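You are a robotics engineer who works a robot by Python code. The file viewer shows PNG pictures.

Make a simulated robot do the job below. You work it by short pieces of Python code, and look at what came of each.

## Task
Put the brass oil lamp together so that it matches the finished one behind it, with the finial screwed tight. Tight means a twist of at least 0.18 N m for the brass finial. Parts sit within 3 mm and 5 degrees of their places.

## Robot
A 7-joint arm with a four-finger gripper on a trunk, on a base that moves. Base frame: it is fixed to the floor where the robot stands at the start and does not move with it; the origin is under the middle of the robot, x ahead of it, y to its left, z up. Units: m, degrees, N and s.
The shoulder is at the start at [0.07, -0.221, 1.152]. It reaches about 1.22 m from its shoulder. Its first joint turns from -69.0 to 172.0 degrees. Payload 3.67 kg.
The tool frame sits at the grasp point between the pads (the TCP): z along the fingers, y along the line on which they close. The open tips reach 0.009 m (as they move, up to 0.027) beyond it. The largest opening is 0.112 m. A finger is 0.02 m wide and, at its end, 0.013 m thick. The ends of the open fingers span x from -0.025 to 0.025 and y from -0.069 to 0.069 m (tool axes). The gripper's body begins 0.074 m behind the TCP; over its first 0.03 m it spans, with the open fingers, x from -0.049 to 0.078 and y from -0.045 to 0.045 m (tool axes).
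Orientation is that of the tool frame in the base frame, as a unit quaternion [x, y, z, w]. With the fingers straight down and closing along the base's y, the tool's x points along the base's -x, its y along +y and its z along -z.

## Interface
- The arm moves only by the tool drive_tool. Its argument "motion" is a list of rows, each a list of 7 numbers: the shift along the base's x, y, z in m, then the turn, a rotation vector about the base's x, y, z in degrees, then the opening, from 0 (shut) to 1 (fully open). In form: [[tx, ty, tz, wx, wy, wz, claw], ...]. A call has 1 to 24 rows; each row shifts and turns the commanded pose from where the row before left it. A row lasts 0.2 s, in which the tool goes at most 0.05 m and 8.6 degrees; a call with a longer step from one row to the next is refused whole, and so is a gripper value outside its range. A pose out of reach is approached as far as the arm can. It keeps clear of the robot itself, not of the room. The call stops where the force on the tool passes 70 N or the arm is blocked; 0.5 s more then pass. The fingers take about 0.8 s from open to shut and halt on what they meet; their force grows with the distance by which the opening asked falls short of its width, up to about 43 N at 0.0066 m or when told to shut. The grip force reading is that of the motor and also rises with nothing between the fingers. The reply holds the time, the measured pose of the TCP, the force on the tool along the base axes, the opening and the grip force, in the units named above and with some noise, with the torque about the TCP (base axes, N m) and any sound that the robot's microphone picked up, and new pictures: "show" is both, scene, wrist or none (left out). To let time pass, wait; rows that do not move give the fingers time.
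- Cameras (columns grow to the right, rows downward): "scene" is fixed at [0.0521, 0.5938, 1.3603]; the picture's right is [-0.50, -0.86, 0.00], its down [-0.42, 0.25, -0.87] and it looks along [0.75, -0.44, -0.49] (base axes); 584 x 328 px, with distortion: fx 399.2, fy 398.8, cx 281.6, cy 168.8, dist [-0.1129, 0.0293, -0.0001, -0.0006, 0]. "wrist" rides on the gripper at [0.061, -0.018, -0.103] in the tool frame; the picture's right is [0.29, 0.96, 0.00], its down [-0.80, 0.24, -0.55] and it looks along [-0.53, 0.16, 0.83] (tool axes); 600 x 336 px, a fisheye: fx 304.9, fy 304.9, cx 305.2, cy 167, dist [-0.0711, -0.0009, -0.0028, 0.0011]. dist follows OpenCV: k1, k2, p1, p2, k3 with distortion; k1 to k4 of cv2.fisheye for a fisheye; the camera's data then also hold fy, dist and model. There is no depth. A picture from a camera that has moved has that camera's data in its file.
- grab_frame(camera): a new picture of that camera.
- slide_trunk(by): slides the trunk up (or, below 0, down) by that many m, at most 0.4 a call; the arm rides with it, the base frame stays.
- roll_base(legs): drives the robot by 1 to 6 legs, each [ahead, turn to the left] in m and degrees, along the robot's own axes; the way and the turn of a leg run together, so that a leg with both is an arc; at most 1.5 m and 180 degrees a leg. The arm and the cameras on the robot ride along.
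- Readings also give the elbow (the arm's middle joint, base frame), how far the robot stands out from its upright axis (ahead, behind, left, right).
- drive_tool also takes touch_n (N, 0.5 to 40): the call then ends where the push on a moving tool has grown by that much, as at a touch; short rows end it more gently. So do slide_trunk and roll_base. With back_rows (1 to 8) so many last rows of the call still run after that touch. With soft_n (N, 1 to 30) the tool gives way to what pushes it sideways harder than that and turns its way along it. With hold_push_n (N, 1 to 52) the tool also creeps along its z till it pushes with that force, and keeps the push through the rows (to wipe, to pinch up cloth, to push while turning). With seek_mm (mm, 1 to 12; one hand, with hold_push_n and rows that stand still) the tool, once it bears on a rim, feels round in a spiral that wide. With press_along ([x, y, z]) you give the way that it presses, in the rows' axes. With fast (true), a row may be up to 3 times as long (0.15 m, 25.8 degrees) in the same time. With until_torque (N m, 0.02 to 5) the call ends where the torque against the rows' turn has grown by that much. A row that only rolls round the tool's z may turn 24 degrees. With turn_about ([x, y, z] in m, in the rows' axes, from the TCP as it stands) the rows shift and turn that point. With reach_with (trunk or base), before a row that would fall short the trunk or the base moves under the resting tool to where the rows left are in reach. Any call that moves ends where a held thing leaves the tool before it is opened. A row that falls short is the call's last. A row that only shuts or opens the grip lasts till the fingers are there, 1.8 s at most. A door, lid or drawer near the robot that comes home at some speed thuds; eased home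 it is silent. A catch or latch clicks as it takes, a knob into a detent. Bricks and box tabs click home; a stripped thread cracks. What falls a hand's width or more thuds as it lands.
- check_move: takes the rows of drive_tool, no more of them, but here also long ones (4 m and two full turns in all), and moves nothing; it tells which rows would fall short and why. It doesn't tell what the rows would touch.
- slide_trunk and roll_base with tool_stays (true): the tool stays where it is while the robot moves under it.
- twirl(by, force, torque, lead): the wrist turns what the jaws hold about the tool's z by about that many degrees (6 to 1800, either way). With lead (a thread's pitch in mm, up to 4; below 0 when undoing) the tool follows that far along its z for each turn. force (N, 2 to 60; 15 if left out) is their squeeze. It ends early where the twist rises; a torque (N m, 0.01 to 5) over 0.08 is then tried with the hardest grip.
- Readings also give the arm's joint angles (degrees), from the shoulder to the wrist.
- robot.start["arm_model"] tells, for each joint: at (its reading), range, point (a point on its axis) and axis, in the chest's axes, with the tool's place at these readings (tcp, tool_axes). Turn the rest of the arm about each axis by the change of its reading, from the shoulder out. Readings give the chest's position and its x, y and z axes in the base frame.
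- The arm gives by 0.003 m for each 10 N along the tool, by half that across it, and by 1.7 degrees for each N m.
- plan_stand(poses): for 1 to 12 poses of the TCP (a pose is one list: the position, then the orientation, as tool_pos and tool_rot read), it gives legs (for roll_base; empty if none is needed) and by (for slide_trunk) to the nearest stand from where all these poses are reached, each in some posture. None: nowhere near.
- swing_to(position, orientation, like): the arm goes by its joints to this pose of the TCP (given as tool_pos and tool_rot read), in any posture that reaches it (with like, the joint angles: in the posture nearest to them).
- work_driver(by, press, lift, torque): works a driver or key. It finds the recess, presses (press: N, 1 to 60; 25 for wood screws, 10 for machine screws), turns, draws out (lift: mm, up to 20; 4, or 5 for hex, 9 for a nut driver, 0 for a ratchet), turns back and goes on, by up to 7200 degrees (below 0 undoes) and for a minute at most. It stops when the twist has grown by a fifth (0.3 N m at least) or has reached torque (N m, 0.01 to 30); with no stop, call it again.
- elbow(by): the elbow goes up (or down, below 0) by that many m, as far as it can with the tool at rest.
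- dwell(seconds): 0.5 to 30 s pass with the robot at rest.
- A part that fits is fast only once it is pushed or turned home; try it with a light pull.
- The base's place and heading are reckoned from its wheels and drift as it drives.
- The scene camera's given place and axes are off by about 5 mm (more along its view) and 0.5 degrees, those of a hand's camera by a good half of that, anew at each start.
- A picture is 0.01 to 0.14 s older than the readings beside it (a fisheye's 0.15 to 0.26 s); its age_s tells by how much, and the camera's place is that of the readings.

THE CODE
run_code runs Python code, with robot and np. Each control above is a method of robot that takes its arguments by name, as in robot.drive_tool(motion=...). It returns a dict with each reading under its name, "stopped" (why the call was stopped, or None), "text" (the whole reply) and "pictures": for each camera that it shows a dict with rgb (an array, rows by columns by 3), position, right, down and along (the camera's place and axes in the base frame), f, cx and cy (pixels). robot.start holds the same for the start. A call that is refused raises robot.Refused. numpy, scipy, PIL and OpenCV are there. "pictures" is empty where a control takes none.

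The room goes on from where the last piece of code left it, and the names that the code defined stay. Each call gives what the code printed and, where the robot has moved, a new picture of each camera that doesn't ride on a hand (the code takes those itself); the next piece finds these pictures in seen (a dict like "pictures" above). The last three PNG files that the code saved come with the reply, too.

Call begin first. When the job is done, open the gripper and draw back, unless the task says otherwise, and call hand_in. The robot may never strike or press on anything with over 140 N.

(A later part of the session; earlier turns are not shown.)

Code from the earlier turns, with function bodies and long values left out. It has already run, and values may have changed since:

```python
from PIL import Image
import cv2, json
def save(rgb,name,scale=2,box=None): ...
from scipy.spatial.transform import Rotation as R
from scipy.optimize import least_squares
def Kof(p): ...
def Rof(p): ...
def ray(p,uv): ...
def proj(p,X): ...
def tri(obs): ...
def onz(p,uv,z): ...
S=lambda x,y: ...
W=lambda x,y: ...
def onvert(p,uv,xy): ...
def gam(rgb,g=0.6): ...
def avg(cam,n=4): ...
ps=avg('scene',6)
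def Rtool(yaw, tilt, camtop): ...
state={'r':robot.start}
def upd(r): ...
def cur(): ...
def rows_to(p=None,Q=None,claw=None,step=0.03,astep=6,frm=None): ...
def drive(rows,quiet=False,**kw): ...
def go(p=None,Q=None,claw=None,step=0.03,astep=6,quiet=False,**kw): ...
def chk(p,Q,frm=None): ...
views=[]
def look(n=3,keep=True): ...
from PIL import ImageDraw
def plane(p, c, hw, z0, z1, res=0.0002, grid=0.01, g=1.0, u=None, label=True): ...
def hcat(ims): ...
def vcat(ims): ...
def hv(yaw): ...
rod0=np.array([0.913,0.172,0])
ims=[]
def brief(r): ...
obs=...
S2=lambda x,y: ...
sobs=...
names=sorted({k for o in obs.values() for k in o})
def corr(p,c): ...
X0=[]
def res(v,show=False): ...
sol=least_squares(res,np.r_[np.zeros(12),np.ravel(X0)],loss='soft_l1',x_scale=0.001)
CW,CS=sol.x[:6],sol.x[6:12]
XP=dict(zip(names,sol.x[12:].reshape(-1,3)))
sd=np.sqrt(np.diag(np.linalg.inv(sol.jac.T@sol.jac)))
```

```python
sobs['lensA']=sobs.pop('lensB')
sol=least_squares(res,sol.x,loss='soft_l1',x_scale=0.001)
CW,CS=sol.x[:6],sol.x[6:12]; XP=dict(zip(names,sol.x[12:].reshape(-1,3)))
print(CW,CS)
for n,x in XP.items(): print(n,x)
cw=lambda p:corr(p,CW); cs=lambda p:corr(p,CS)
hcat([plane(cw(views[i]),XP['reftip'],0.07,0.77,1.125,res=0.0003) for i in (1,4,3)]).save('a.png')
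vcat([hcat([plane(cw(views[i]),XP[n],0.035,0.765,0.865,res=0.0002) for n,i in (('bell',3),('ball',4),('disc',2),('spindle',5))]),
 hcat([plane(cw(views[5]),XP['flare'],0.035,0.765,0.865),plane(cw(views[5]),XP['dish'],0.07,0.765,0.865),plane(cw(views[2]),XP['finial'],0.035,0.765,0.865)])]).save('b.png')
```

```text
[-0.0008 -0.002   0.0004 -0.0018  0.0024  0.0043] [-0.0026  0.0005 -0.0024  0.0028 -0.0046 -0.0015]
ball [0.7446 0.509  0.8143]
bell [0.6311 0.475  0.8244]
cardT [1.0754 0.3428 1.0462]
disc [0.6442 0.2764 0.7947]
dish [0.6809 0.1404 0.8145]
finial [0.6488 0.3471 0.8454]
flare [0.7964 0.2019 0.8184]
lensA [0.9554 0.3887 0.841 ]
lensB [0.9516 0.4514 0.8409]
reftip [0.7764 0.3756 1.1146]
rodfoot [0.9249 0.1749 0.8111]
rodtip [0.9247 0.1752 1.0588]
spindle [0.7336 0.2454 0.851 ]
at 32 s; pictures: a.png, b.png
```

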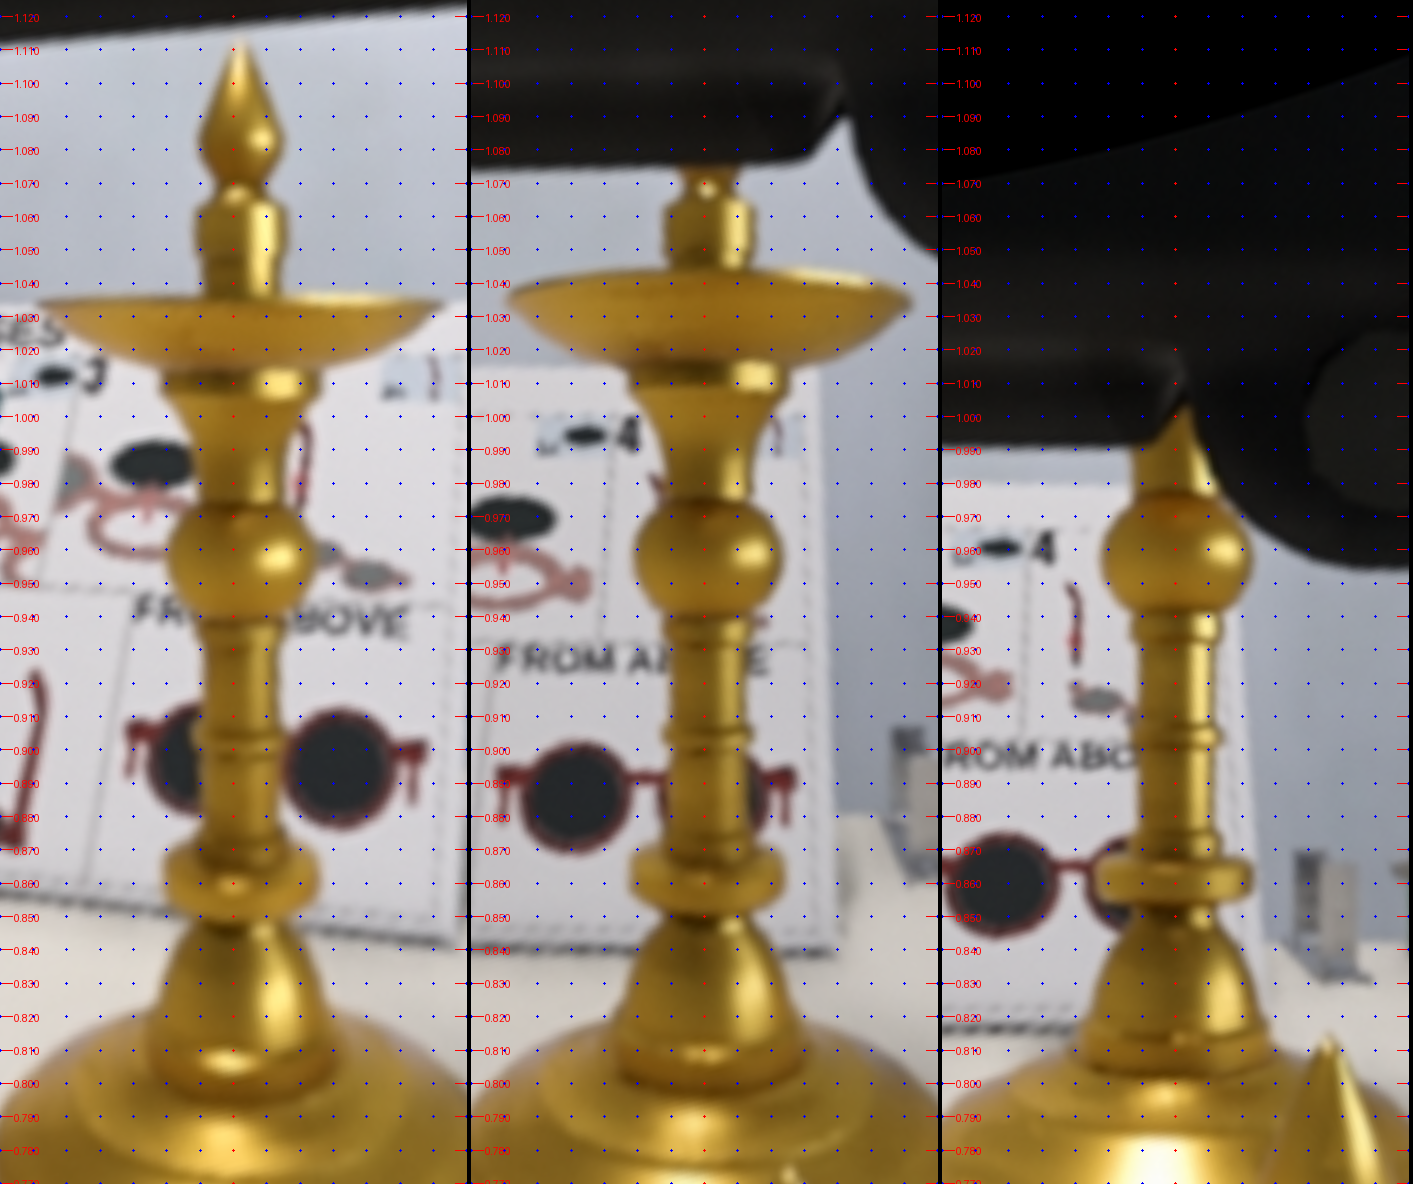

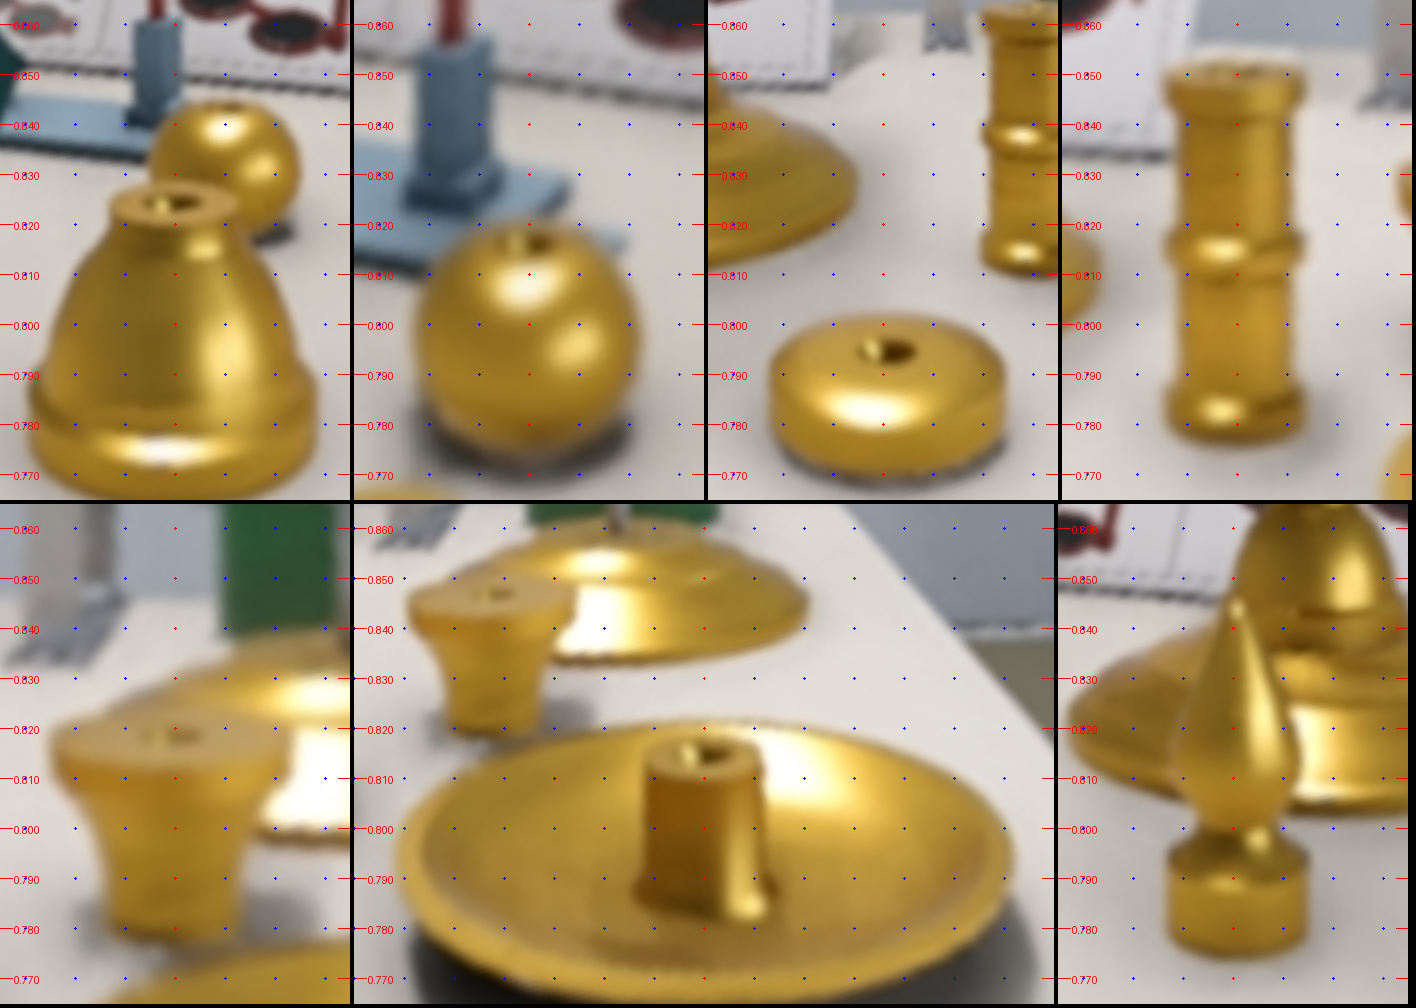

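```python
def intool(p):
    t,Q=p['tool']; q=dict(p); Mi=Q.inv().as_matrix()
    q['position']=Mi@(np.array(p['position'])-t)
    for k in('right','down','along'): q[k]=Mi@np.array(p[k])
    return q
CT=[intool(cw(v)) for v in views[1:]]
print(np.mean([c['position'] for c in CT],0),np.std([c['position'] for c in CT],0))
camT=dict(CT[0])
for k in('position','right','down','along'): camT[k]=np.mean([c[k] for c in CT],0)
def ony(p,uv,y):
    d=ray(p,uv); return p['position']+d*(y-p['position'][1])/d[1]
for uv in ((1114,343),(1064,430),(1040,474),(995,544),(1240,510),(1160,598)): print('R',ony(camT,W(*uv),0.056))
for uv in ((464,159),(451,268),(443,323),(439,412)): print('L',ony(camT,W(*uv),-0.056))
go([0.50,0.27,1.02],Rtool(30,0,False))
go([0.42,0.33,1.10],Rtool(60,50,False)); print(state['r']['elbow'])
G={}
for w_ in (0.112,0.07,0.047,0.025):
    drive([[0,0,0,0,0,0,w_/0.112]]); p=look(keep=False); s=avg('scene',3); s['tool']=cur(); G[w_]=(p,s,state['r']['gripper_width'])
def toolplane(p,y,xr=(-0.07,0.1),zr=(-0.16,0.04),res=0.0003,g=0.5):
    x=np.arange(*xr,res); z=np.arange(*zr,res); Zg,Xg=np.meshgrid(z,x)
    uv=proj(p,np.c_[Xg.ravel(),np.full(Xg.size,y),Zg.ravel()]).reshape(len(x),len(z),2).astype(np.float32)
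    im=Image.fromarray(gam(np.clip(cv2.remap(np.asarray(p['rgb'],np.float32),uv[...,0],uv[...,1],cv2.INTER_CUBIC),0,255),g)); d=ImageDraw.Draw(im)
    for xx in np.arange(np.ceil(xr[0]*100)/100,xr[1],0.01):
        d.text((0,(xx-xr[0])/res),'%.2f'%xx,fill=(255,255,0))
        for zz in np.arange(np.ceil(zr[0]*100)/100,zr[1],0.01):
            a,b=(zz-zr[0])/res,(xx-xr[0])/res; d.ellipse([a-1,b-1,a+1,b+1],fill=(255,0,0) if abs(xx)<1e-6 or abs(zz)<1e-6 else (255,255,0))
    return im
hcat([toolplane(intool(cs(G[w_][1])),0.03,res=0.00028) for w_ in (0.112,0.047)]).save('a.png')
hcat([toolplane(dict(camT,rgb=G[w_][0]['rgb']),G[w_][2]/2,(-0.04,0.04),(-0.04,0.04),0.0002,0.7) for w_ in G]).save('b.png')
print([G[k][2] for k in G])
```

```text
[ 0.0623 -0.0193 -0.1023] [0.0008 0.001  0.001 ]
R [0.0259 0.056  0.0054]
R [0.0061 0.056  0.0061]
R [-0.0041  0.056   0.0056]
R [-0.0234  0.056   0.0062]
R [ 0.027   0.056  -0.0413]
R [ 0.0083  0.056  -0.039 ]
L [ 0.0256 -0.056   0.0065]
L [ 0.006  -0.056   0.0075]
L [-0.0038 -0.056   0.006 ]
L [-0.0235 -0.056   0.0071]
t 33.1 p [0.5019 0.2708 1.0196] tilt 0.2 yaw 30.1 roll 0.2 F [0.0, 0.0, 0.0] T [-0.02, 0.03, 0.0] w 0.112 g 0.0 stop None
t 35.4 p [0.4199 0.33   1.0997] tilt 49.8 yaw 59.9 roll 0.2 F [0.0, -0.3, -0.5] T [0.04, 0.03, 0.02] w 0.112 g 0.1 stop None
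[0.5461, -0.2313, 1.3678]
t 35.6 p [0.4201 0.33   1.0996] tilt 49.9 yaw 59.9 roll 0.2 F [0.4, 0.1, 0.1] T [-0.01, 0.0, -0.01] w 0.112 g 0.2 stop None
t 36.9 p [0.4221 0.3291 1.0978] tilt 49.7 yaw 60.0 roll 0.3 F [0.3, 0.3, -0.8] T [0.0, -0.01, -0.01] w 0.07 g 0.0 stop None
t 38.0 p [0.4206 0.3294 1.0996] tilt 49.9 yaw 59.9 roll 0.2 F [0.2, 0.5, 0.4] T [0.01, 0.04, 0.02] w 0.0473 g 1.0 stop None
t 39.1 p [0.4208 0.3293 1.0995] tilt 49.9 yaw 60.0 roll 0.3 F [-0.1, 0.4, -0.3] T [0.02, -0.01, 0.01] w 0.0251 g 0.1 stop None
[0.112, 0.07, 0.0473, 0.0251]
at 40 s; pictures: scene, a.png, b.png
```

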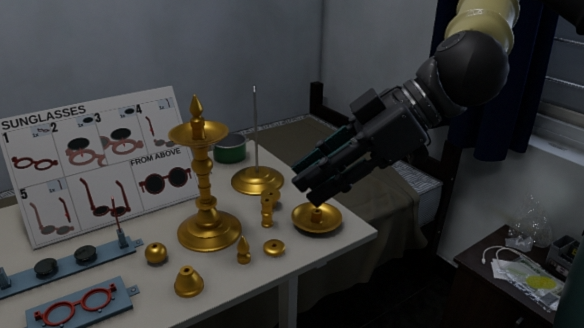

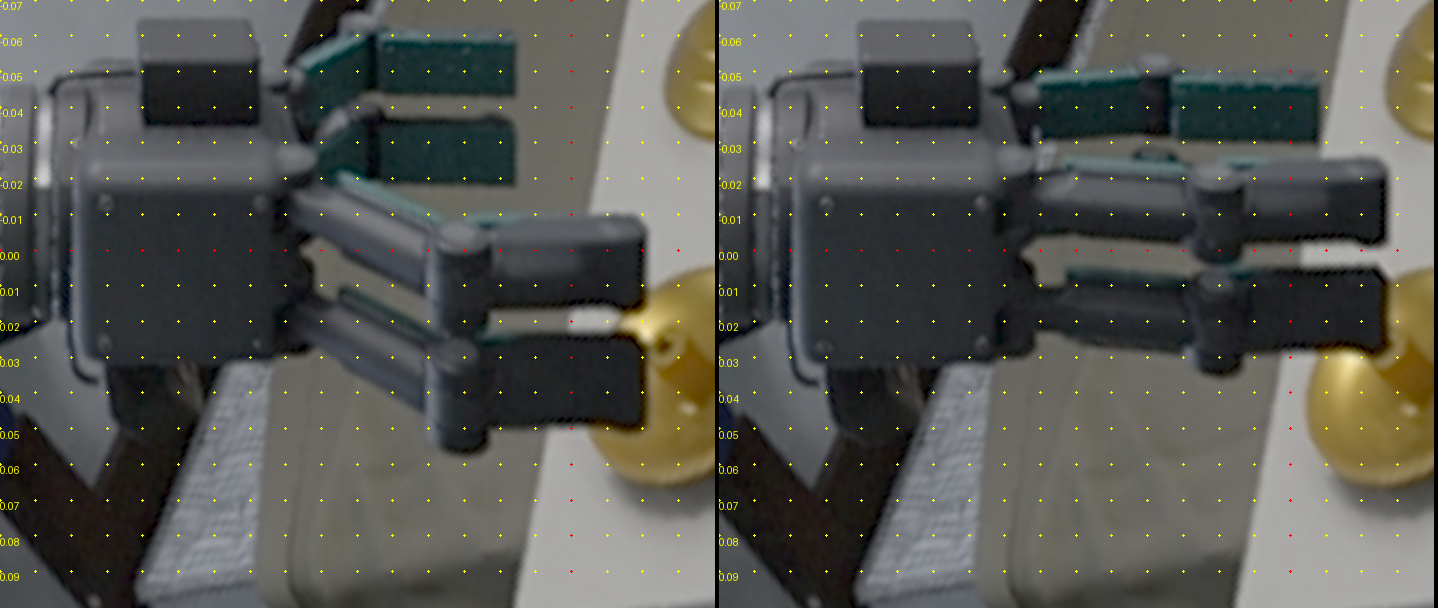

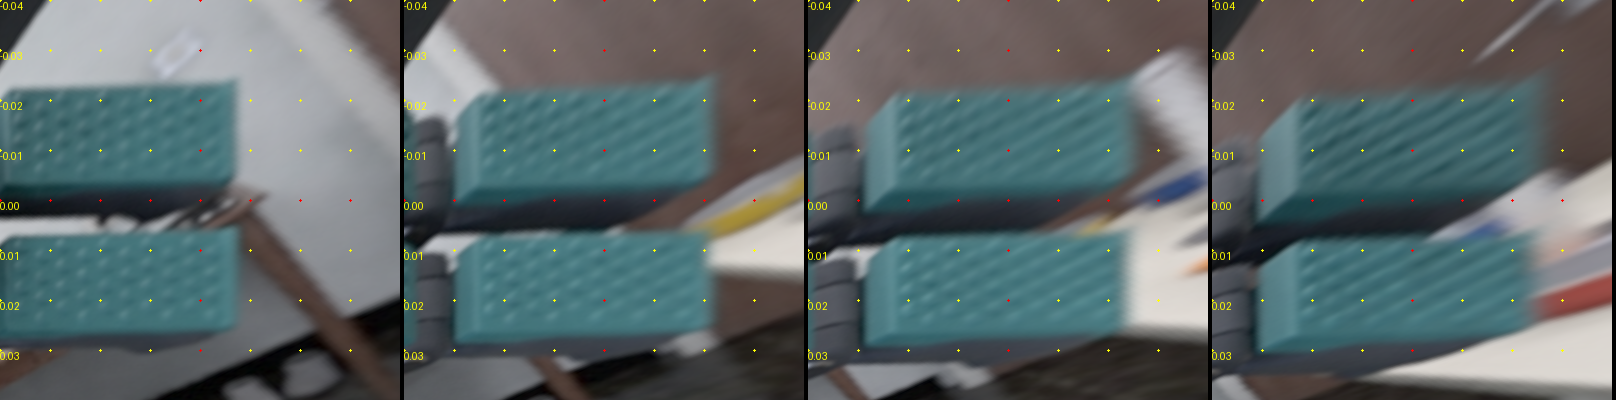

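```python
def look(n=3,keep=False,dw=0.6):
    upd(robot.dwell(seconds=dw))
    p=avg('wrist',n); p['tool']=cur()
    if keep: views.append(p)
    return p
go([0.48,0.40,0.98],Rtool(0,45,False))
for i in range(5):
    r=upd(robot.dwell(seconds=0.5)); p=robot.grab_frame(camera='wrist')['pictures']['wrist']; p['tool']=cur(); c=intool(p)
    print(r['tool_pos'],r['tool_rot'],r['ft_force'],p['position'],c['position'],c['along'],r['robot x, y, heading'],r['chest position'])
for i in range(4):
    r=drive([[0,0,-0.005,0,0,0,state['claw']]]*4); print(r['chest position'])
r=upd(robot.dwell(seconds=1)); brief(r)
```

```text
t 42.3 p [0.4789 0.3984 0.9803] tilt 44.8 yaw 0.0 roll -0.3 F [-0.3, -0.2, -0.9] T [0.03, -0.03, -0.01] w 0.0251 g 0.0 stop None
[0.4789, 0.3985, 0.9803] [-0.002, 0.925, -0.002, 0.381] [-0.9, -0.4, -0.7] [0.3621 0.381  1.0122] [ 0.0605 -0.0174 -0.1049] [-0.5293  0.1571  0.8337] [-0.0004, 0.0007, 0.0] [-0.0003, 0.001, 1.1533]
[0.4789, 0.3986, 0.9803] [-0.002, 0.925, -0.002, 0.381] [-0.2, 0.0, 0.6] [0.3621 0.3811 1.0121] [ 0.0606 -0.0174 -0.1048] [-0.5293  0.1574  0.8337] [-0.0004, 0.0007, 0.0] [-0.0003, 0.0012, 1.1533]
[0.4789, 0.3986, 0.9803] [-0.002, 0.925, -0.002, 0.381] [0.5, 0.2, 0.1] [0.3622 0.3811 1.0121] [ 0.0605 -0.0174 -0.1047] [-0.5293  0.1573  0.8337] [-0.0004, 0.0007, 0.0] [-0.0003, 0.0012, 1.1533]
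[0.4789, 0.3986, 0.9803] [-0.002, 0.925, -0.002, 0.381] [0.2, -1.2, 0.4] [0.3622 0.3811 1.0121] [ 0.0605 -0.0174 -0.1047] [-0.5293  0.1573  0.8337] [-0.0004, 0.0007, 0.0] [-0.0003, 0.0012, 1.1533]
[0.4789, 0.3986, 0.9803] [-0.002, 0.925, -0.002, 0.381] [-0.6, 0.5, 0.0] [0.3622 0.3811 1.0121] [ 0.0605 -0.0174 -0.1047] [-0.5293  0.1574  0.8337] [-0.0004, 0.0007, 0.0] [-0.0003, 0.0012, 1.1533]
t 45.9 p [0.4801 0.3988 0.9593] tilt 44.8 yaw -0.0 roll -0.4 F [-0.3, -0.9, 0.7] T [0.02, 0.03, 0.01] w 0.0251 g 0.0 stop None
[-0.0003, 0.0012, 1.1533]
t 47.2 p [0.4793 0.399  0.9389] tilt 44.8 yaw 0.1 roll -0.3 F [-1.8, -1.1, -0.1] T [0.0, 0.0, -0.07] w 0.0251 g 0.0 stop None
[-0.0004, 0.0011, 1.1533]
t 48.4 p [0.4798 0.3999 0.9194] tilt 44.8 yaw 0.1 roll -0.3 F [0.1, -0.7, 1.2] T [0.02, 0.03, 0.0] w 0.0251 g 0.0 stop None
[-0.0003, 0.0011, 1.1532]
t 49.4 p [0.4807 0.4004 0.9   ] tilt 44.8 yaw 0.1 roll -0.3 F [0.2, -0.1, -0.2] T [0.0, -0.01, -0.04] w 0.0251 g 0.1 stop None
[-0.0003, 0.0012, 1.1532]
t 50.4 p [0.4806 0.4002 0.9002] tilt 44.8 yaw 0.1 roll -0.3 F [0.5, 0.6, 0.1] T [-0.03, 0.02, -0.01] w 0.0251 g 0.1 stop None
at 50 s; pictures: scene
```

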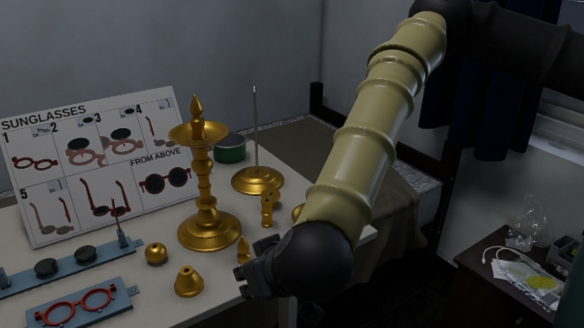

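```python
def rep():
    p=look(1); c=intool(p); print(state['r']['tool_pos'],state['r']['gripper_width'],c['position'],c['along'],c['right']); return p
rep()
drive([[0,0,0,0,0,0,0.72]],quiet=True); rep()
for i,v in enumerate(views): c=intool(v); print(i,c['position'],c['along'],c['right'])
for k in G: c=intool(G[k][0]); print(k,c['position'],c['along'],c['right'])
drive([[0,0.02,0,0,0,0,0.72]]*4,quiet=True); rep()
drive([[0.01,0,0,0,0,0,0.72]]*4,quiet=True); p=rep()
save(p['rgb'],'a.png',2.5)
```

```text
[0.4806, 0.4002, 0.9002] 0.0251 [ 0.0624 -0.0168 -0.1044] [-0.529   0.1577  0.8339] [0.2869 0.958  0.0009]
[0.4809, 0.4004, 0.8998] 0.0813 [ 0.0624 -0.0168 -0.1044] [-0.5287  0.1576  0.834 ] [0.287 0.958 0.001]
0 [ 0.0624 -0.0187 -0.1036] [-0.5289  0.1589  0.8337] [ 0.2865  0.9581 -0.0008]
1 [ 0.0616 -0.0184 -0.1023] [-0.5357  0.16    0.829 ] [0.2941 0.9558 0.0056]
2 [ 0.0605 -0.0193 -0.1028] [-0.5291  0.1601  0.8332] [ 0.2877  0.9577 -0.0013]
3 [ 0.0627 -0.0173 -0.1034] [-0.5313  0.1602  0.8319] [ 0.2862  0.9581 -0.0017]
4 [ 0.0603 -0.019  -0.1048] [-0.5321  0.1613  0.8312] [ 0.2877  0.9577 -0.0018]
5 [ 0.0613 -0.0176 -0.1036] [-0.5308  0.1594  0.8323] [0.2908 0.9569 0.0023]
6 [ 0.0616 -0.0192 -0.1055] [-0.5309  0.1564  0.8329] [0.2856 0.9584 0.0021]
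7 [ 0.0607 -0.0192 -0.1036] [-0.5329  0.1614  0.8306] [ 0.2895  0.9572 -0.0001]
8 [ 0.0609 -0.0181 -0.1041] [-0.5314  0.1597  0.8319] [ 0.2859  0.9583 -0.0014]
9 [ 0.0611 -0.0173 -0.1025] [-0.5295  0.1614  0.8328] [ 0.2906  0.9569 -0.0007]
10 [ 0.0623 -0.0185 -0.1055] [-0.5274  0.1576  0.8348] [0.2875 0.9578 0.0007]
11 [ 0.0607 -0.0158 -0.1033] [-0.533   0.1598  0.831 ] [ 0.2853  0.9585 -0.0013]
12 [ 0.0601 -0.0188 -0.1031] [-0.5304  0.1624  0.832 ] [ 0.2898  0.9571 -0.0021]
0.112 [ 0.0613 -0.0191 -0.1047] [-0.5282  0.1613  0.8337] [ 0.2882  0.9576 -0.0027]
0.07 [ 0.0606 -0.017  -0.1058] [-0.5315  0.1587  0.8322] [0.2871 0.9579 0.0006]
0.047 [ 0.0614 -0.018  -0.1045] [-0.5284  0.1613  0.8335] [ 0.2877  0.9577 -0.003 ]
0.025 [ 0.0614 -0.0178 -0.1045] [-0.5289  0.1599  0.8335] [ 0.2885  0.9575 -0.0005]
[0.481, 0.4609, 0.8998] 0.0813 [ 0.061  -0.0192 -0.104 ] [-0.5313  0.1571  0.8325] [0.2866 0.958  0.0022]
[0.5201, 0.4633, 0.8984] 0.0813 [ 0.0607 -0.0186 -0.1039] [-0.5324  0.1586  0.8315] [0.2874 0.9579 0.0014]
at 56 s; pictures: scene, a.png
```

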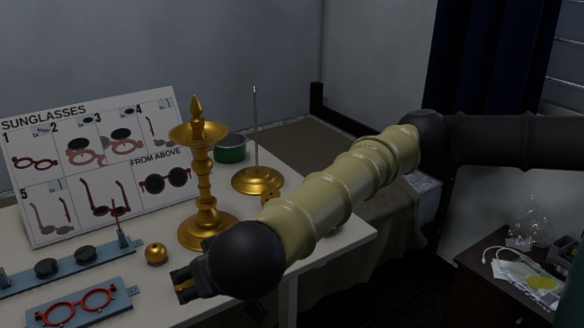

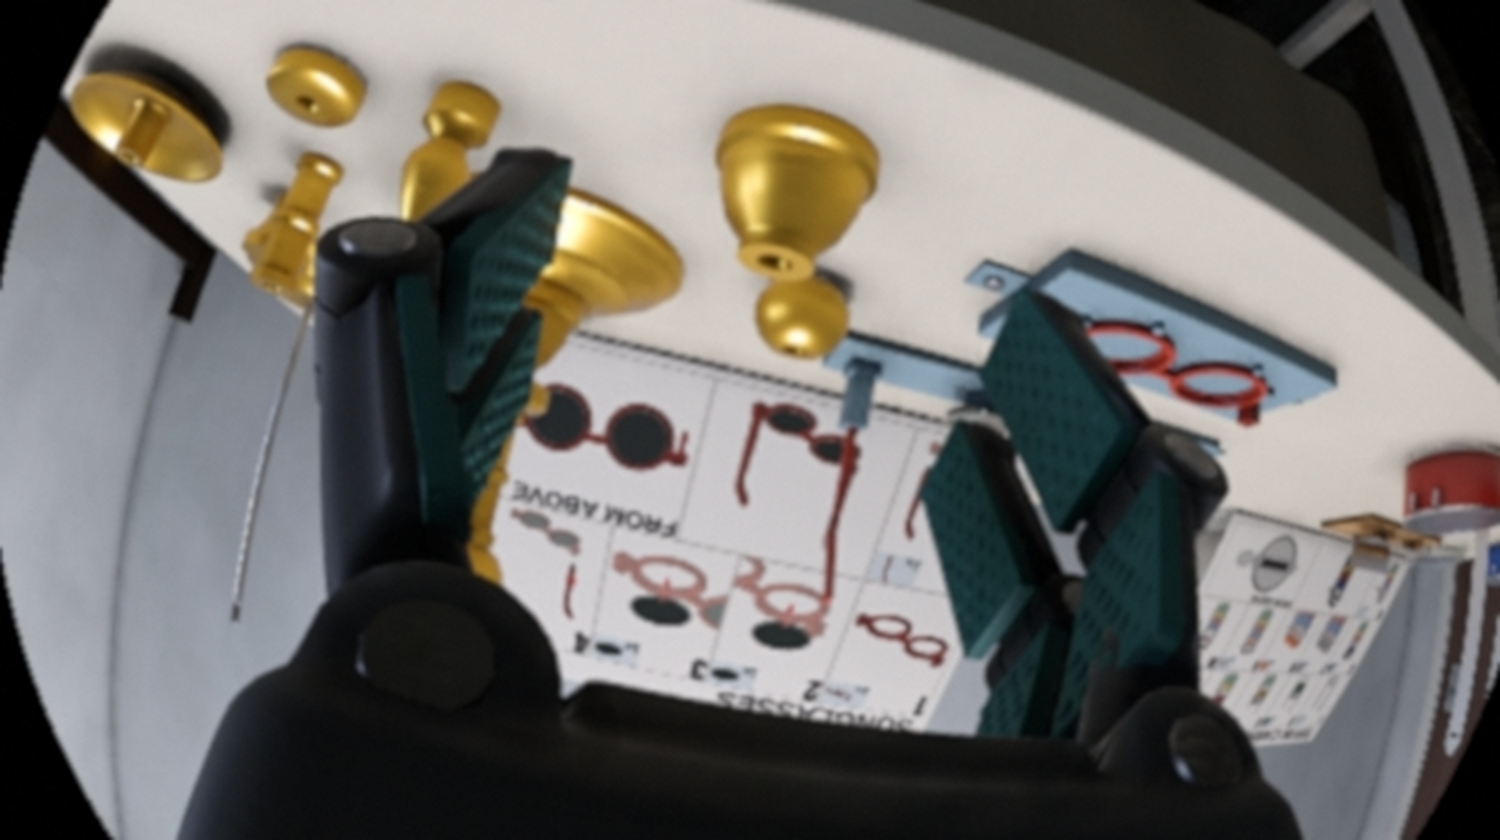

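```python
allc=[intool(v) for v in views]+[intool(G[k][0]) for k in G]
nomP=np.mean([c['position'] for c in allc],0); nomR=R.from_matrix([Rof(c) for c in allc]).mean()
print(nomP,nomR.as_matrix().T)
def tool_from_cam(p):
    Q=R.from_matrix(Rof(p))*nomR.inv(); return np.array(p['position'])-Q.apply(nomP),Q
def with_tool(p,t,Q):
    q=dict(p); q['position']=t+Q.apply(nomP); q['right'],q['down'],q['along']=(Q*nomR).as_matrix().T; q['tool']=(t,Q); return q
def blend(p,a):
    t1,Q1=tool_from_cam(p); t2,Q2=p['tool']
    return with_tool(p,(1-a)*t1+a*t2,R.concatenate([Q1,Q2]).mean([1-a+1e-9,a+1e-9]))
views_raw=list(views)
for a in (0,0.3,0.5,0.7,1):
    views=[blend(v,a) for v in views_raw]
    s_=least_squares(res,sol.x,loss='soft_l1',x_scale=0.001); print(a,round(s_.cost,1),s_.x[:12])
views=views_raw
```

```text
[ 0.0612 -0.0182 -0.104 ] [[ 0.2881  0.9576 -0.0004]
 [-0.7971  0.2396 -0.5542]
 [-0.5306  0.16    0.8324]]
0 68.0 [-0.0008 -0.002   0.0004 -0.0018  0.0024  0.0043 -0.0026  0.0005 -0.0024  0.0028 -0.0046 -0.0015]
0.3 52.1 [-0.001  -0.0022  0.0007 -0.0025  0.0018  0.0037 -0.0025  0.0009 -0.0012  0.0033 -0.0047 -0.0005]
0.5 52.1 [-0.0011 -0.0022  0.0009 -0.0025  0.0014  0.0032 -0.0024  0.0012 -0.0003  0.0036 -0.0048 -0.    ]
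0.7 60.5 [-0.0012 -0.0023  0.0012 -0.0024  0.0011  0.0026 -0.0021  0.0014  0.0007  0.0038 -0.0052  0.0003]
1 86.6 [-0.0014 -0.0024  0.0018 -0.0023  0.001   0.0018 -0.0015  0.0016  0.0022  0.0038 -0.006   0.0005]
at 56 s; pictures: none, as the robot has not moved
```

```python
views=[blend(v,0.4) for v in views_raw]
sol=least_squares(res,sol.x,loss='soft_l1',x_scale=0.001)
CW,CS=sol.x[:6],sol.x[6:12]; XP=dict(zip(names,sol.x[12:].reshape(-1,3)))
for n,x in XP.items(): print(n,x)
def look(n=3,dw=0.6):
    upd(robot.dwell(seconds=dw))
    p=avg('wrist',n); p['tool']=cur(); p=cw(blend(p,0.4)); state['look']=p
    return p
p=look()
state['cmd']=p['tool']
def drive(rows,quiet=False,**kw):
    for i in range(0,len(rows),24):
        ch=rows[i:i+24]
        r=upd(robot.drive_tool(motion=ch,**kw))
        state['claw']=ch[-1][6]
        if r['stopped'] or any(k in kw for k in('soft_n','hold_push_n','turn_about')):
            state['cmd']=cur()
            if r['stopped']: break
        else:
            t,Q=state['cmd']
            for row in ch: t=t+np.array(row[:3]); Q=R.from_rotvec(np.radians(row[3:6]))*Q
            state['cmd']=(t,Q)
    if not quiet: brief(r)
    if 'sound' in r or 'heard' in r['text']: print('SOUND',r['text'])
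    return r
def go(p=None,Q=None,claw=None,step=0.03,astep=6,quiet=False,**kw):
    return drive(rows_to(p,Q,claw,step,astep,frm=state['cmd']),quiet=quiet,**kw)
def mv(d,step=0.01,**kw): return go(state['cmd'][0]+np.array(d),step=step,**kw)
def grip(w_,**kw): return drive([[0,0,0,0,0,0,min(1,w_/0.112)]],**kw)
for uv in ((1073,250),(1335,372),(980,315),(995,280),(835,335)): print(onz(p,W(*uv),0.785))
b=XP['bell']
go([b[0],b[1],0.875],Rtool(0,45,False),claw=0.076/0.112,step=0.02)
p=look(); print(p['tool'][0])
hcat([plane(p,b,0.06,0.75,0.87,res=0.00015)]).save('a.png'); save(p['rgb'],'b.png',2)
```

```text
ball [0.7449 0.5085 0.815 ]
bell [0.6315 0.4745 0.8245]
cardT [1.0753 0.3422 1.0461]
disc [0.645  0.276  0.7947]
dish [0.6819 0.1398 0.8143]
finial [0.6492 0.3469 0.8454]
flare [0.7967 0.2017 0.8186]
lensA [0.9558 0.3881 0.8412]
lensB [0.952  0.4507 0.8411]
reftip [0.7768 0.3748 1.1142]
rodfoot [0.9247 0.1751 0.8114]
rodtip [0.9238 0.1744 1.0591]
spindle [0.7344 0.2451 0.8507]
[0.6235 0.5843 0.785 ]
[0.6158 0.7592 0.785 ]
[0.7084 0.587  0.785 ]
[0.6696 0.5739 0.785 ]
[0.7919 0.5394 0.785 ]
t 58.6 p [0.6313 0.4734 0.8749] tilt 44.9 yaw -0.3 roll -0.1 F [1.0, 0.8, -0.3] T [-0.01, 0.0, -0.01] w 0.076 g 0.1 stop None
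[0.6316 0.4736 0.8747]
at 59 s; pictures: scene, a.png, b.png
```

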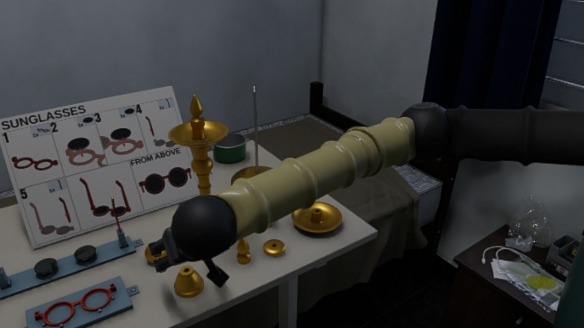

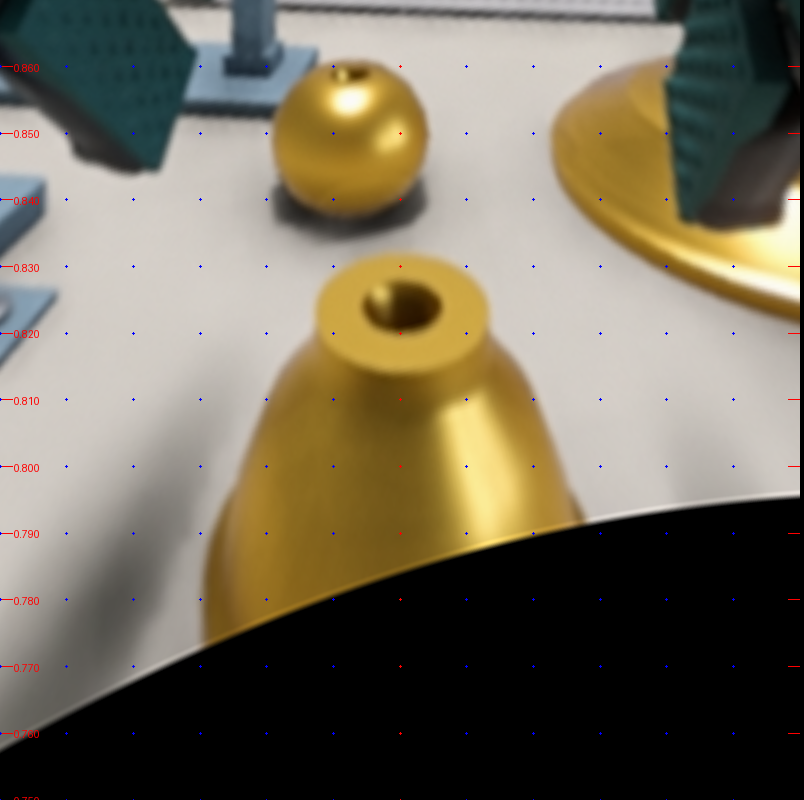

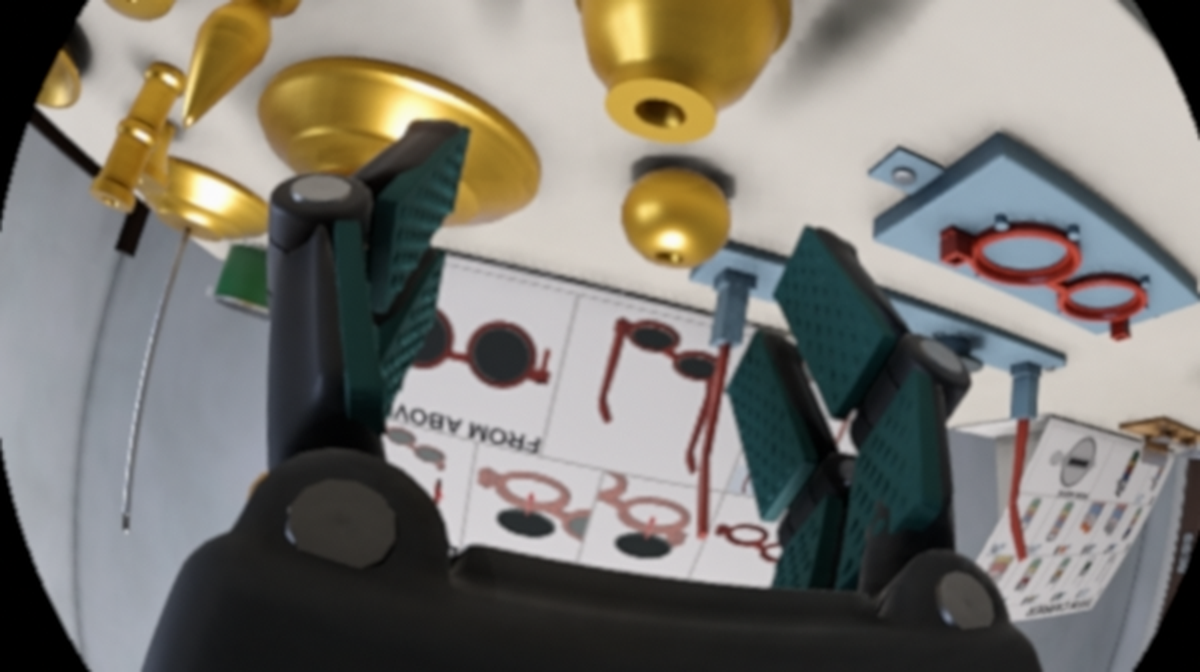

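```python
go([b[0],b[1],0.825],claw=0.068/0.112,step=0.008)
r=drive([[0,0,-0.001,0,0,0,state['claw']]]*14,touch_n=2.5); print(r['text'])
p=look(); brief(state['r']); print(p['tool'][0])
plane(p,b,0.06,0.75,0.87,res=0.00015).save('a.png')
```

```text
t 60.9 p [0.6315 0.4739 0.8238] tilt 44.9 yaw -0.3 roll -0.0 F [0.1, 0.7, 0.2] T [0.0, 0.01, -0.03] w 0.0676 g 0.1 stop None
t 63.8 p [0.6304 0.4724 0.815 ] tilt 44.9 yaw -0.3 roll -0.0 F [0.0, 0.6, 1.3] T [0.02, 0.0, 0.01] w 0.0676 g 0.2 stop stopped in row 12: the force on the tool changed by as much as was asked; the commanded pose now lies on the row's line, as far along as the tool got
time_s: 63.8
tool_pos: [0.6304, 0.4724, 0.815]
tool_rot: [0.002, 0.924, -0.001, 0.382]
ft_force: [0.0, 0.6, 1.3]
wrist_torque: [0.02, 0.0, 0.01]
gripper_width: 0.0676
grip_force: 0.2
joint angles: [73.4, -20.8, 83.4, 77.8, 30.8, 94.6, -80.0]
elbow: [0.5233, -0.0058, 1.0138]
joints allow a turn about the tool's z of: [80.0, -100.0]
trunk travel left (down, up): [-0.6, 0.24]
robot x, y, heading: [-0.0004, 0.0007, 0.0]
stands out: [0.666, 0.28, 0.529, 0.308]
chest position: [0.0007, 0.0005, 1.1514]
chest axes: [[1.0, 0.0, -0.0001], [0.0, 1.0, 0.0], [0.0001, 0.0, 1.0]]
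stopped in row 12: the force on the tool changed by as much as was asked; the commanded pose now lies on the row's line, as far along as the tool got
t 64.4 p [0.6304 0.4724 0.815 ] tilt 44.9 yaw -0.3 roll -0.0 F [0.0, -0.2, 0.5] T [0.02, 0.0, -0.01] w 0.0676 g 0.4 stop None
[0.6306 0.4723 0.8147]
at 64 s; pictures: scene, a.png
```

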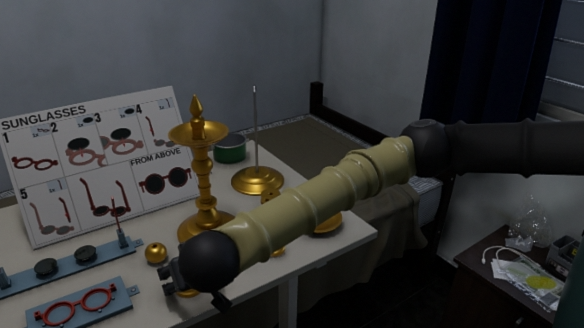

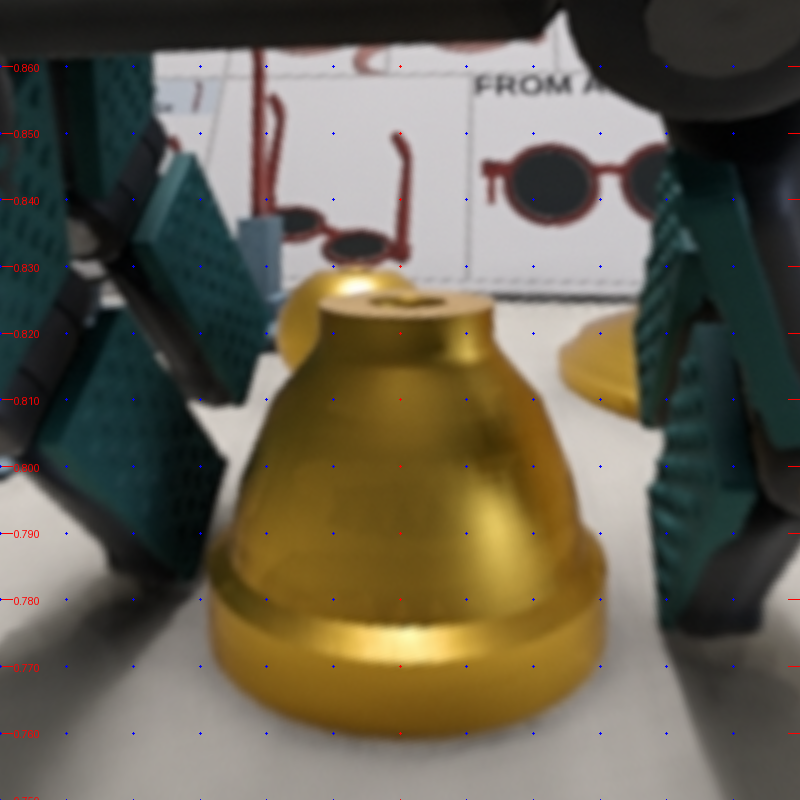

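```python
mv([0.001,0.0017,0.0027])
p=look(); print(p['tool'][0])
grip(0.062); grip(0.056); grip(0.0)
p1=look(); brief(state['r'])
mv([0,0,0.03],step=0.005)
r=upd(robot.dwell(seconds=1)); brief(r)
p2=look()
def pl_tool(p,off,hw=0.05,dz=(-0.06,0.04),res=0.00015,**k):
    t=p['tool'][0]; q=dict(p); q['position']=p['position']-t
    return plane(q,off,hw,dz[0],dz[1],res=res,**k)
hcat([pl_tool(p1,[0,0]),pl_tool(p2,[0,0])]).save('a.png')
```

```text
t 64.8 p [0.6319 0.4736 0.8173] tilt 44.9 yaw -0.3 roll -0.0 F [-0.1, -0.9, 0.2] T [-0.01, 0.03, -0.04] w 0.0676 g 0.1 stop None
[0.6321 0.4753 0.8176]
t 66.0 p [0.632  0.4736 0.8169] tilt 44.9 yaw -0.3 roll -0.0 F [0.0, 0.5, 0.6] T [0.0, 0.0, 0.0] w 0.0619 g 0.0 stop None
t 67.2 p [0.6321 0.4736 0.8176] tilt 44.9 yaw -0.3 roll -0.1 F [0.1, 0.0, 0.0] T [0.0, 0.0, 0.01] w 0.0571 g 4.4 stop None
t 67.8 p [0.6321 0.4736 0.8177] tilt 44.9 yaw -0.3 roll -0.1 F [0.4, -0.3, 1.7] T [0.08, 0.05, 0.02] w 0.0571 g 41.4 stop None
t 68.4 p [0.6321 0.4736 0.8177] tilt 44.9 yaw -0.3 roll -0.1 F [-0.4, 0.3, 1.4] T [0.01, 0.0, 0.05] w 0.0571 g 41.4 stop None
t 70.4 p [0.6334 0.475  0.8468] tilt 44.9 yaw -0.3 roll -0.1 F [-0.1, 0.1, -2.5] T [0.02, 0.0, 0.01] w 0.0571 g 41.2 stop None
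t 71.4 p [0.6333 0.4751 0.8468] tilt 44.9 yaw -0.3 roll -0.1 F [-0.1, -0.5, -2.5] T [-0.03, -0.05, 0.02] w 0.0571 g 41.0 stop None
at 72 s; pictures: scene, a.png
```

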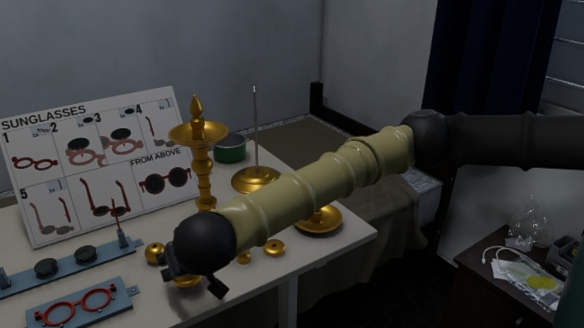

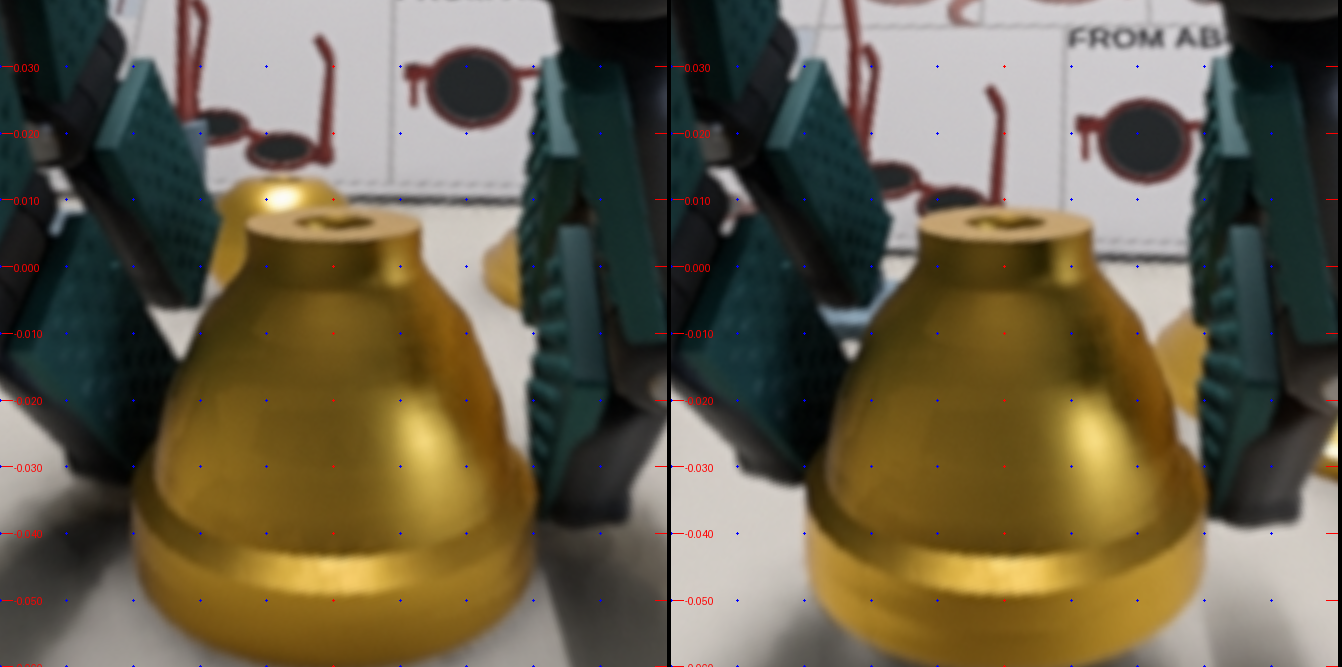

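```python
ROD=np.array([0.9241,0.1747,1.059])
YAW=45
QI=Rtool(YAW,45,False)
go([0.60,0.45,0.96],step=0.02)
go([0.60,0.17,1.10],Rtool(10,45,False),step=0.025)
print(chk([ROD[0],ROD[1],1.135],QI))
go([0.76,0.13,1.14],Rtool(30,45,False),step=0.025)
go([ROD[0],ROD[1],1.135],QI,step=0.02)
print(state['r']['text'])
print(robot.check_move(motion=[[0,0,-0.03,0,0,0,0]]*10)['text'])
p=look(); s=cs(avg('scene',6)); print(p['tool'][0],state['cmd'][0])
hcat([plane(p,ROD,0.05,1.03,1.17,res=0.00015),plane(s,ROD,0.05,1.03,1.17,res=0.00015,g=0.6)]).save('a.png')
```

```text
t 73.7 p [0.6003 0.451  0.9602] tilt 44.8 yaw -0.3 roll -0.0 F [-0.1, -0.7, -3.5] T [-0.01, 0.01, -0.01] w 0.0571 g 41.4 stop None
t 77.3 p [0.6017 0.1694 1.1009] tilt 44.9 yaw 10.2 roll 0.4 F [-0.2, -1.1, -3.1] T [0.01, 0.01, -0.01] w 0.0571 g 41.1 stop None
every row is in reach
t 79.8 p [0.7609 0.1335 1.1414] tilt 45.2 yaw 30.0 roll 0.1 F [0.6, -1.3, -3.4] T [0.02, 0.01, 0.01] w 0.0571 g 40.8 stop None
t 82.2 p [0.9254 0.1772 1.1356] tilt 45.2 yaw 44.9 roll 0.0 F [0.1, 1.1, -2.4] T [0.02, -0.01, -0.01] w 0.0571 g 40.6 stop None
time_s: 82.2
tool_pos: [0.9254, 0.1772, 1.1356]
tool_rot: [-0.352, 0.853, 0.147, 0.355]
ft_force: [0.1, 1.1, -2.4]
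wrist_torque: [0.02, -0.01, -0.01]
gripper_width: 0.0571
grip_force: 40.6
joint angles: [95.3, 17.3, 98.2, 80.7, 77.6, 57.9, -157.6]
elbow: [0.5743, -0.3403, 1.2043]
joints allow a turn about the tool's z of: [340.0, -10.0]
trunk travel left (down, up): [-0.6, 0.24]
robot x, y, heading: [-0.0004, 0.0007, 0.0]
stands out: [0.979, 0.28, 0.3, 0.427]
chest position: [-0.0003, 0.0003, 1.1496]
chest axes: [[1.0, 0.0, -0.0003], [0.0, 1.0, 0.0003], [0.0003, -0.0003, 1.0]]
every row is in reach
[0.9257 0.1775 1.1347] [0.9241 0.1747 1.135 ]
at 83 s; pictures: scene, a.png
```

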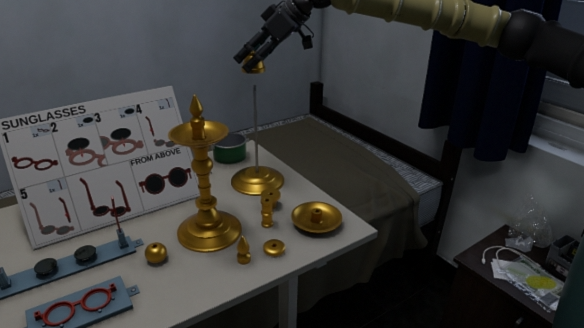

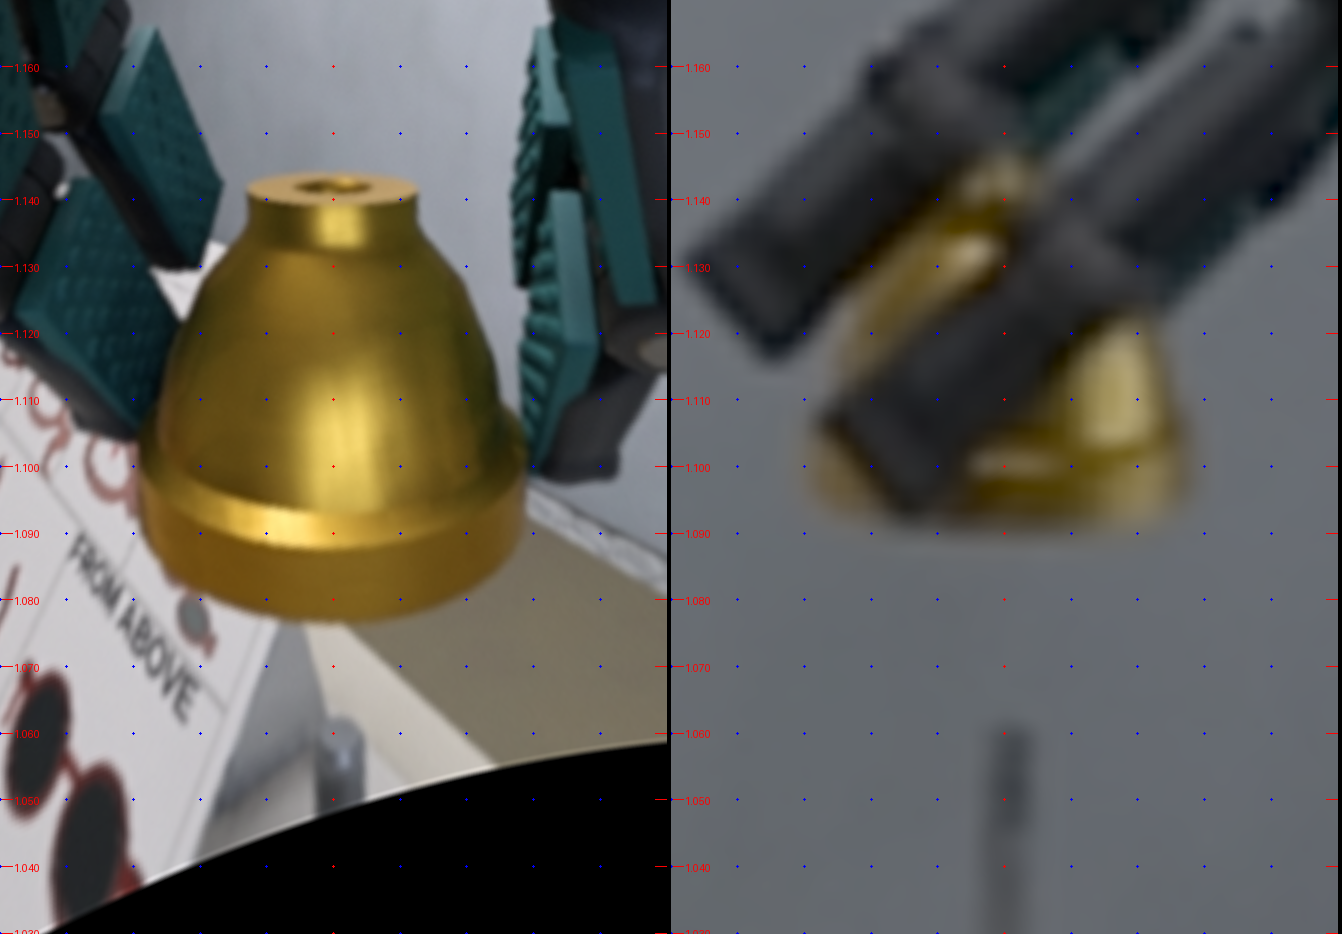

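```python
def uvec(p,c):
    n=np.array(c[:2])-p['position'][:2]; n/=np.linalg.norm(n); return np.array([n[1],-n[0]])
def solve2(p,s,a,b,c=None):
    c=ROD if c is None else c
    return np.r_[np.linalg.solve(np.array([uvec(p,c),uvec(s,c)]),[a,b]),0]
def both(z0=1.02,z1=1.14,hw=0.04,res=0.00012,name='a.png'):
    p=look(); s=cs(avg('scene',8)); print('pose',p['tool'][0],'cmd',state['cmd'][0],'F',state['r']['ft_force'])
    hcat([plane(p,ROD,hw,z0,z1,res=res,grid=0.005,label=True),plane(s,ROD,hw,z0,z1,res=res,g=0.6,grid=0.005)]).save(name)
    return p,s
mv(solve2(p,s,0.001,0.002)+[0,0,-0.031],step=0.006)
p,s=both(1.01,1.12)
```

```text
t 85.1 p [0.9261 0.1759 1.1043] tilt 45.2 yaw 44.7 roll 0.1 F [0.7, -0.4, -2.8] T [-0.01, 0.02, 0.02] w 0.0571 g 40.8 stop None
pose [0.9255 0.176  1.1035] cmd [0.9238 0.1726 1.104 ] F [0.1, -0.4, -2.6]
at 86 s; pictures: scene, a.png
```

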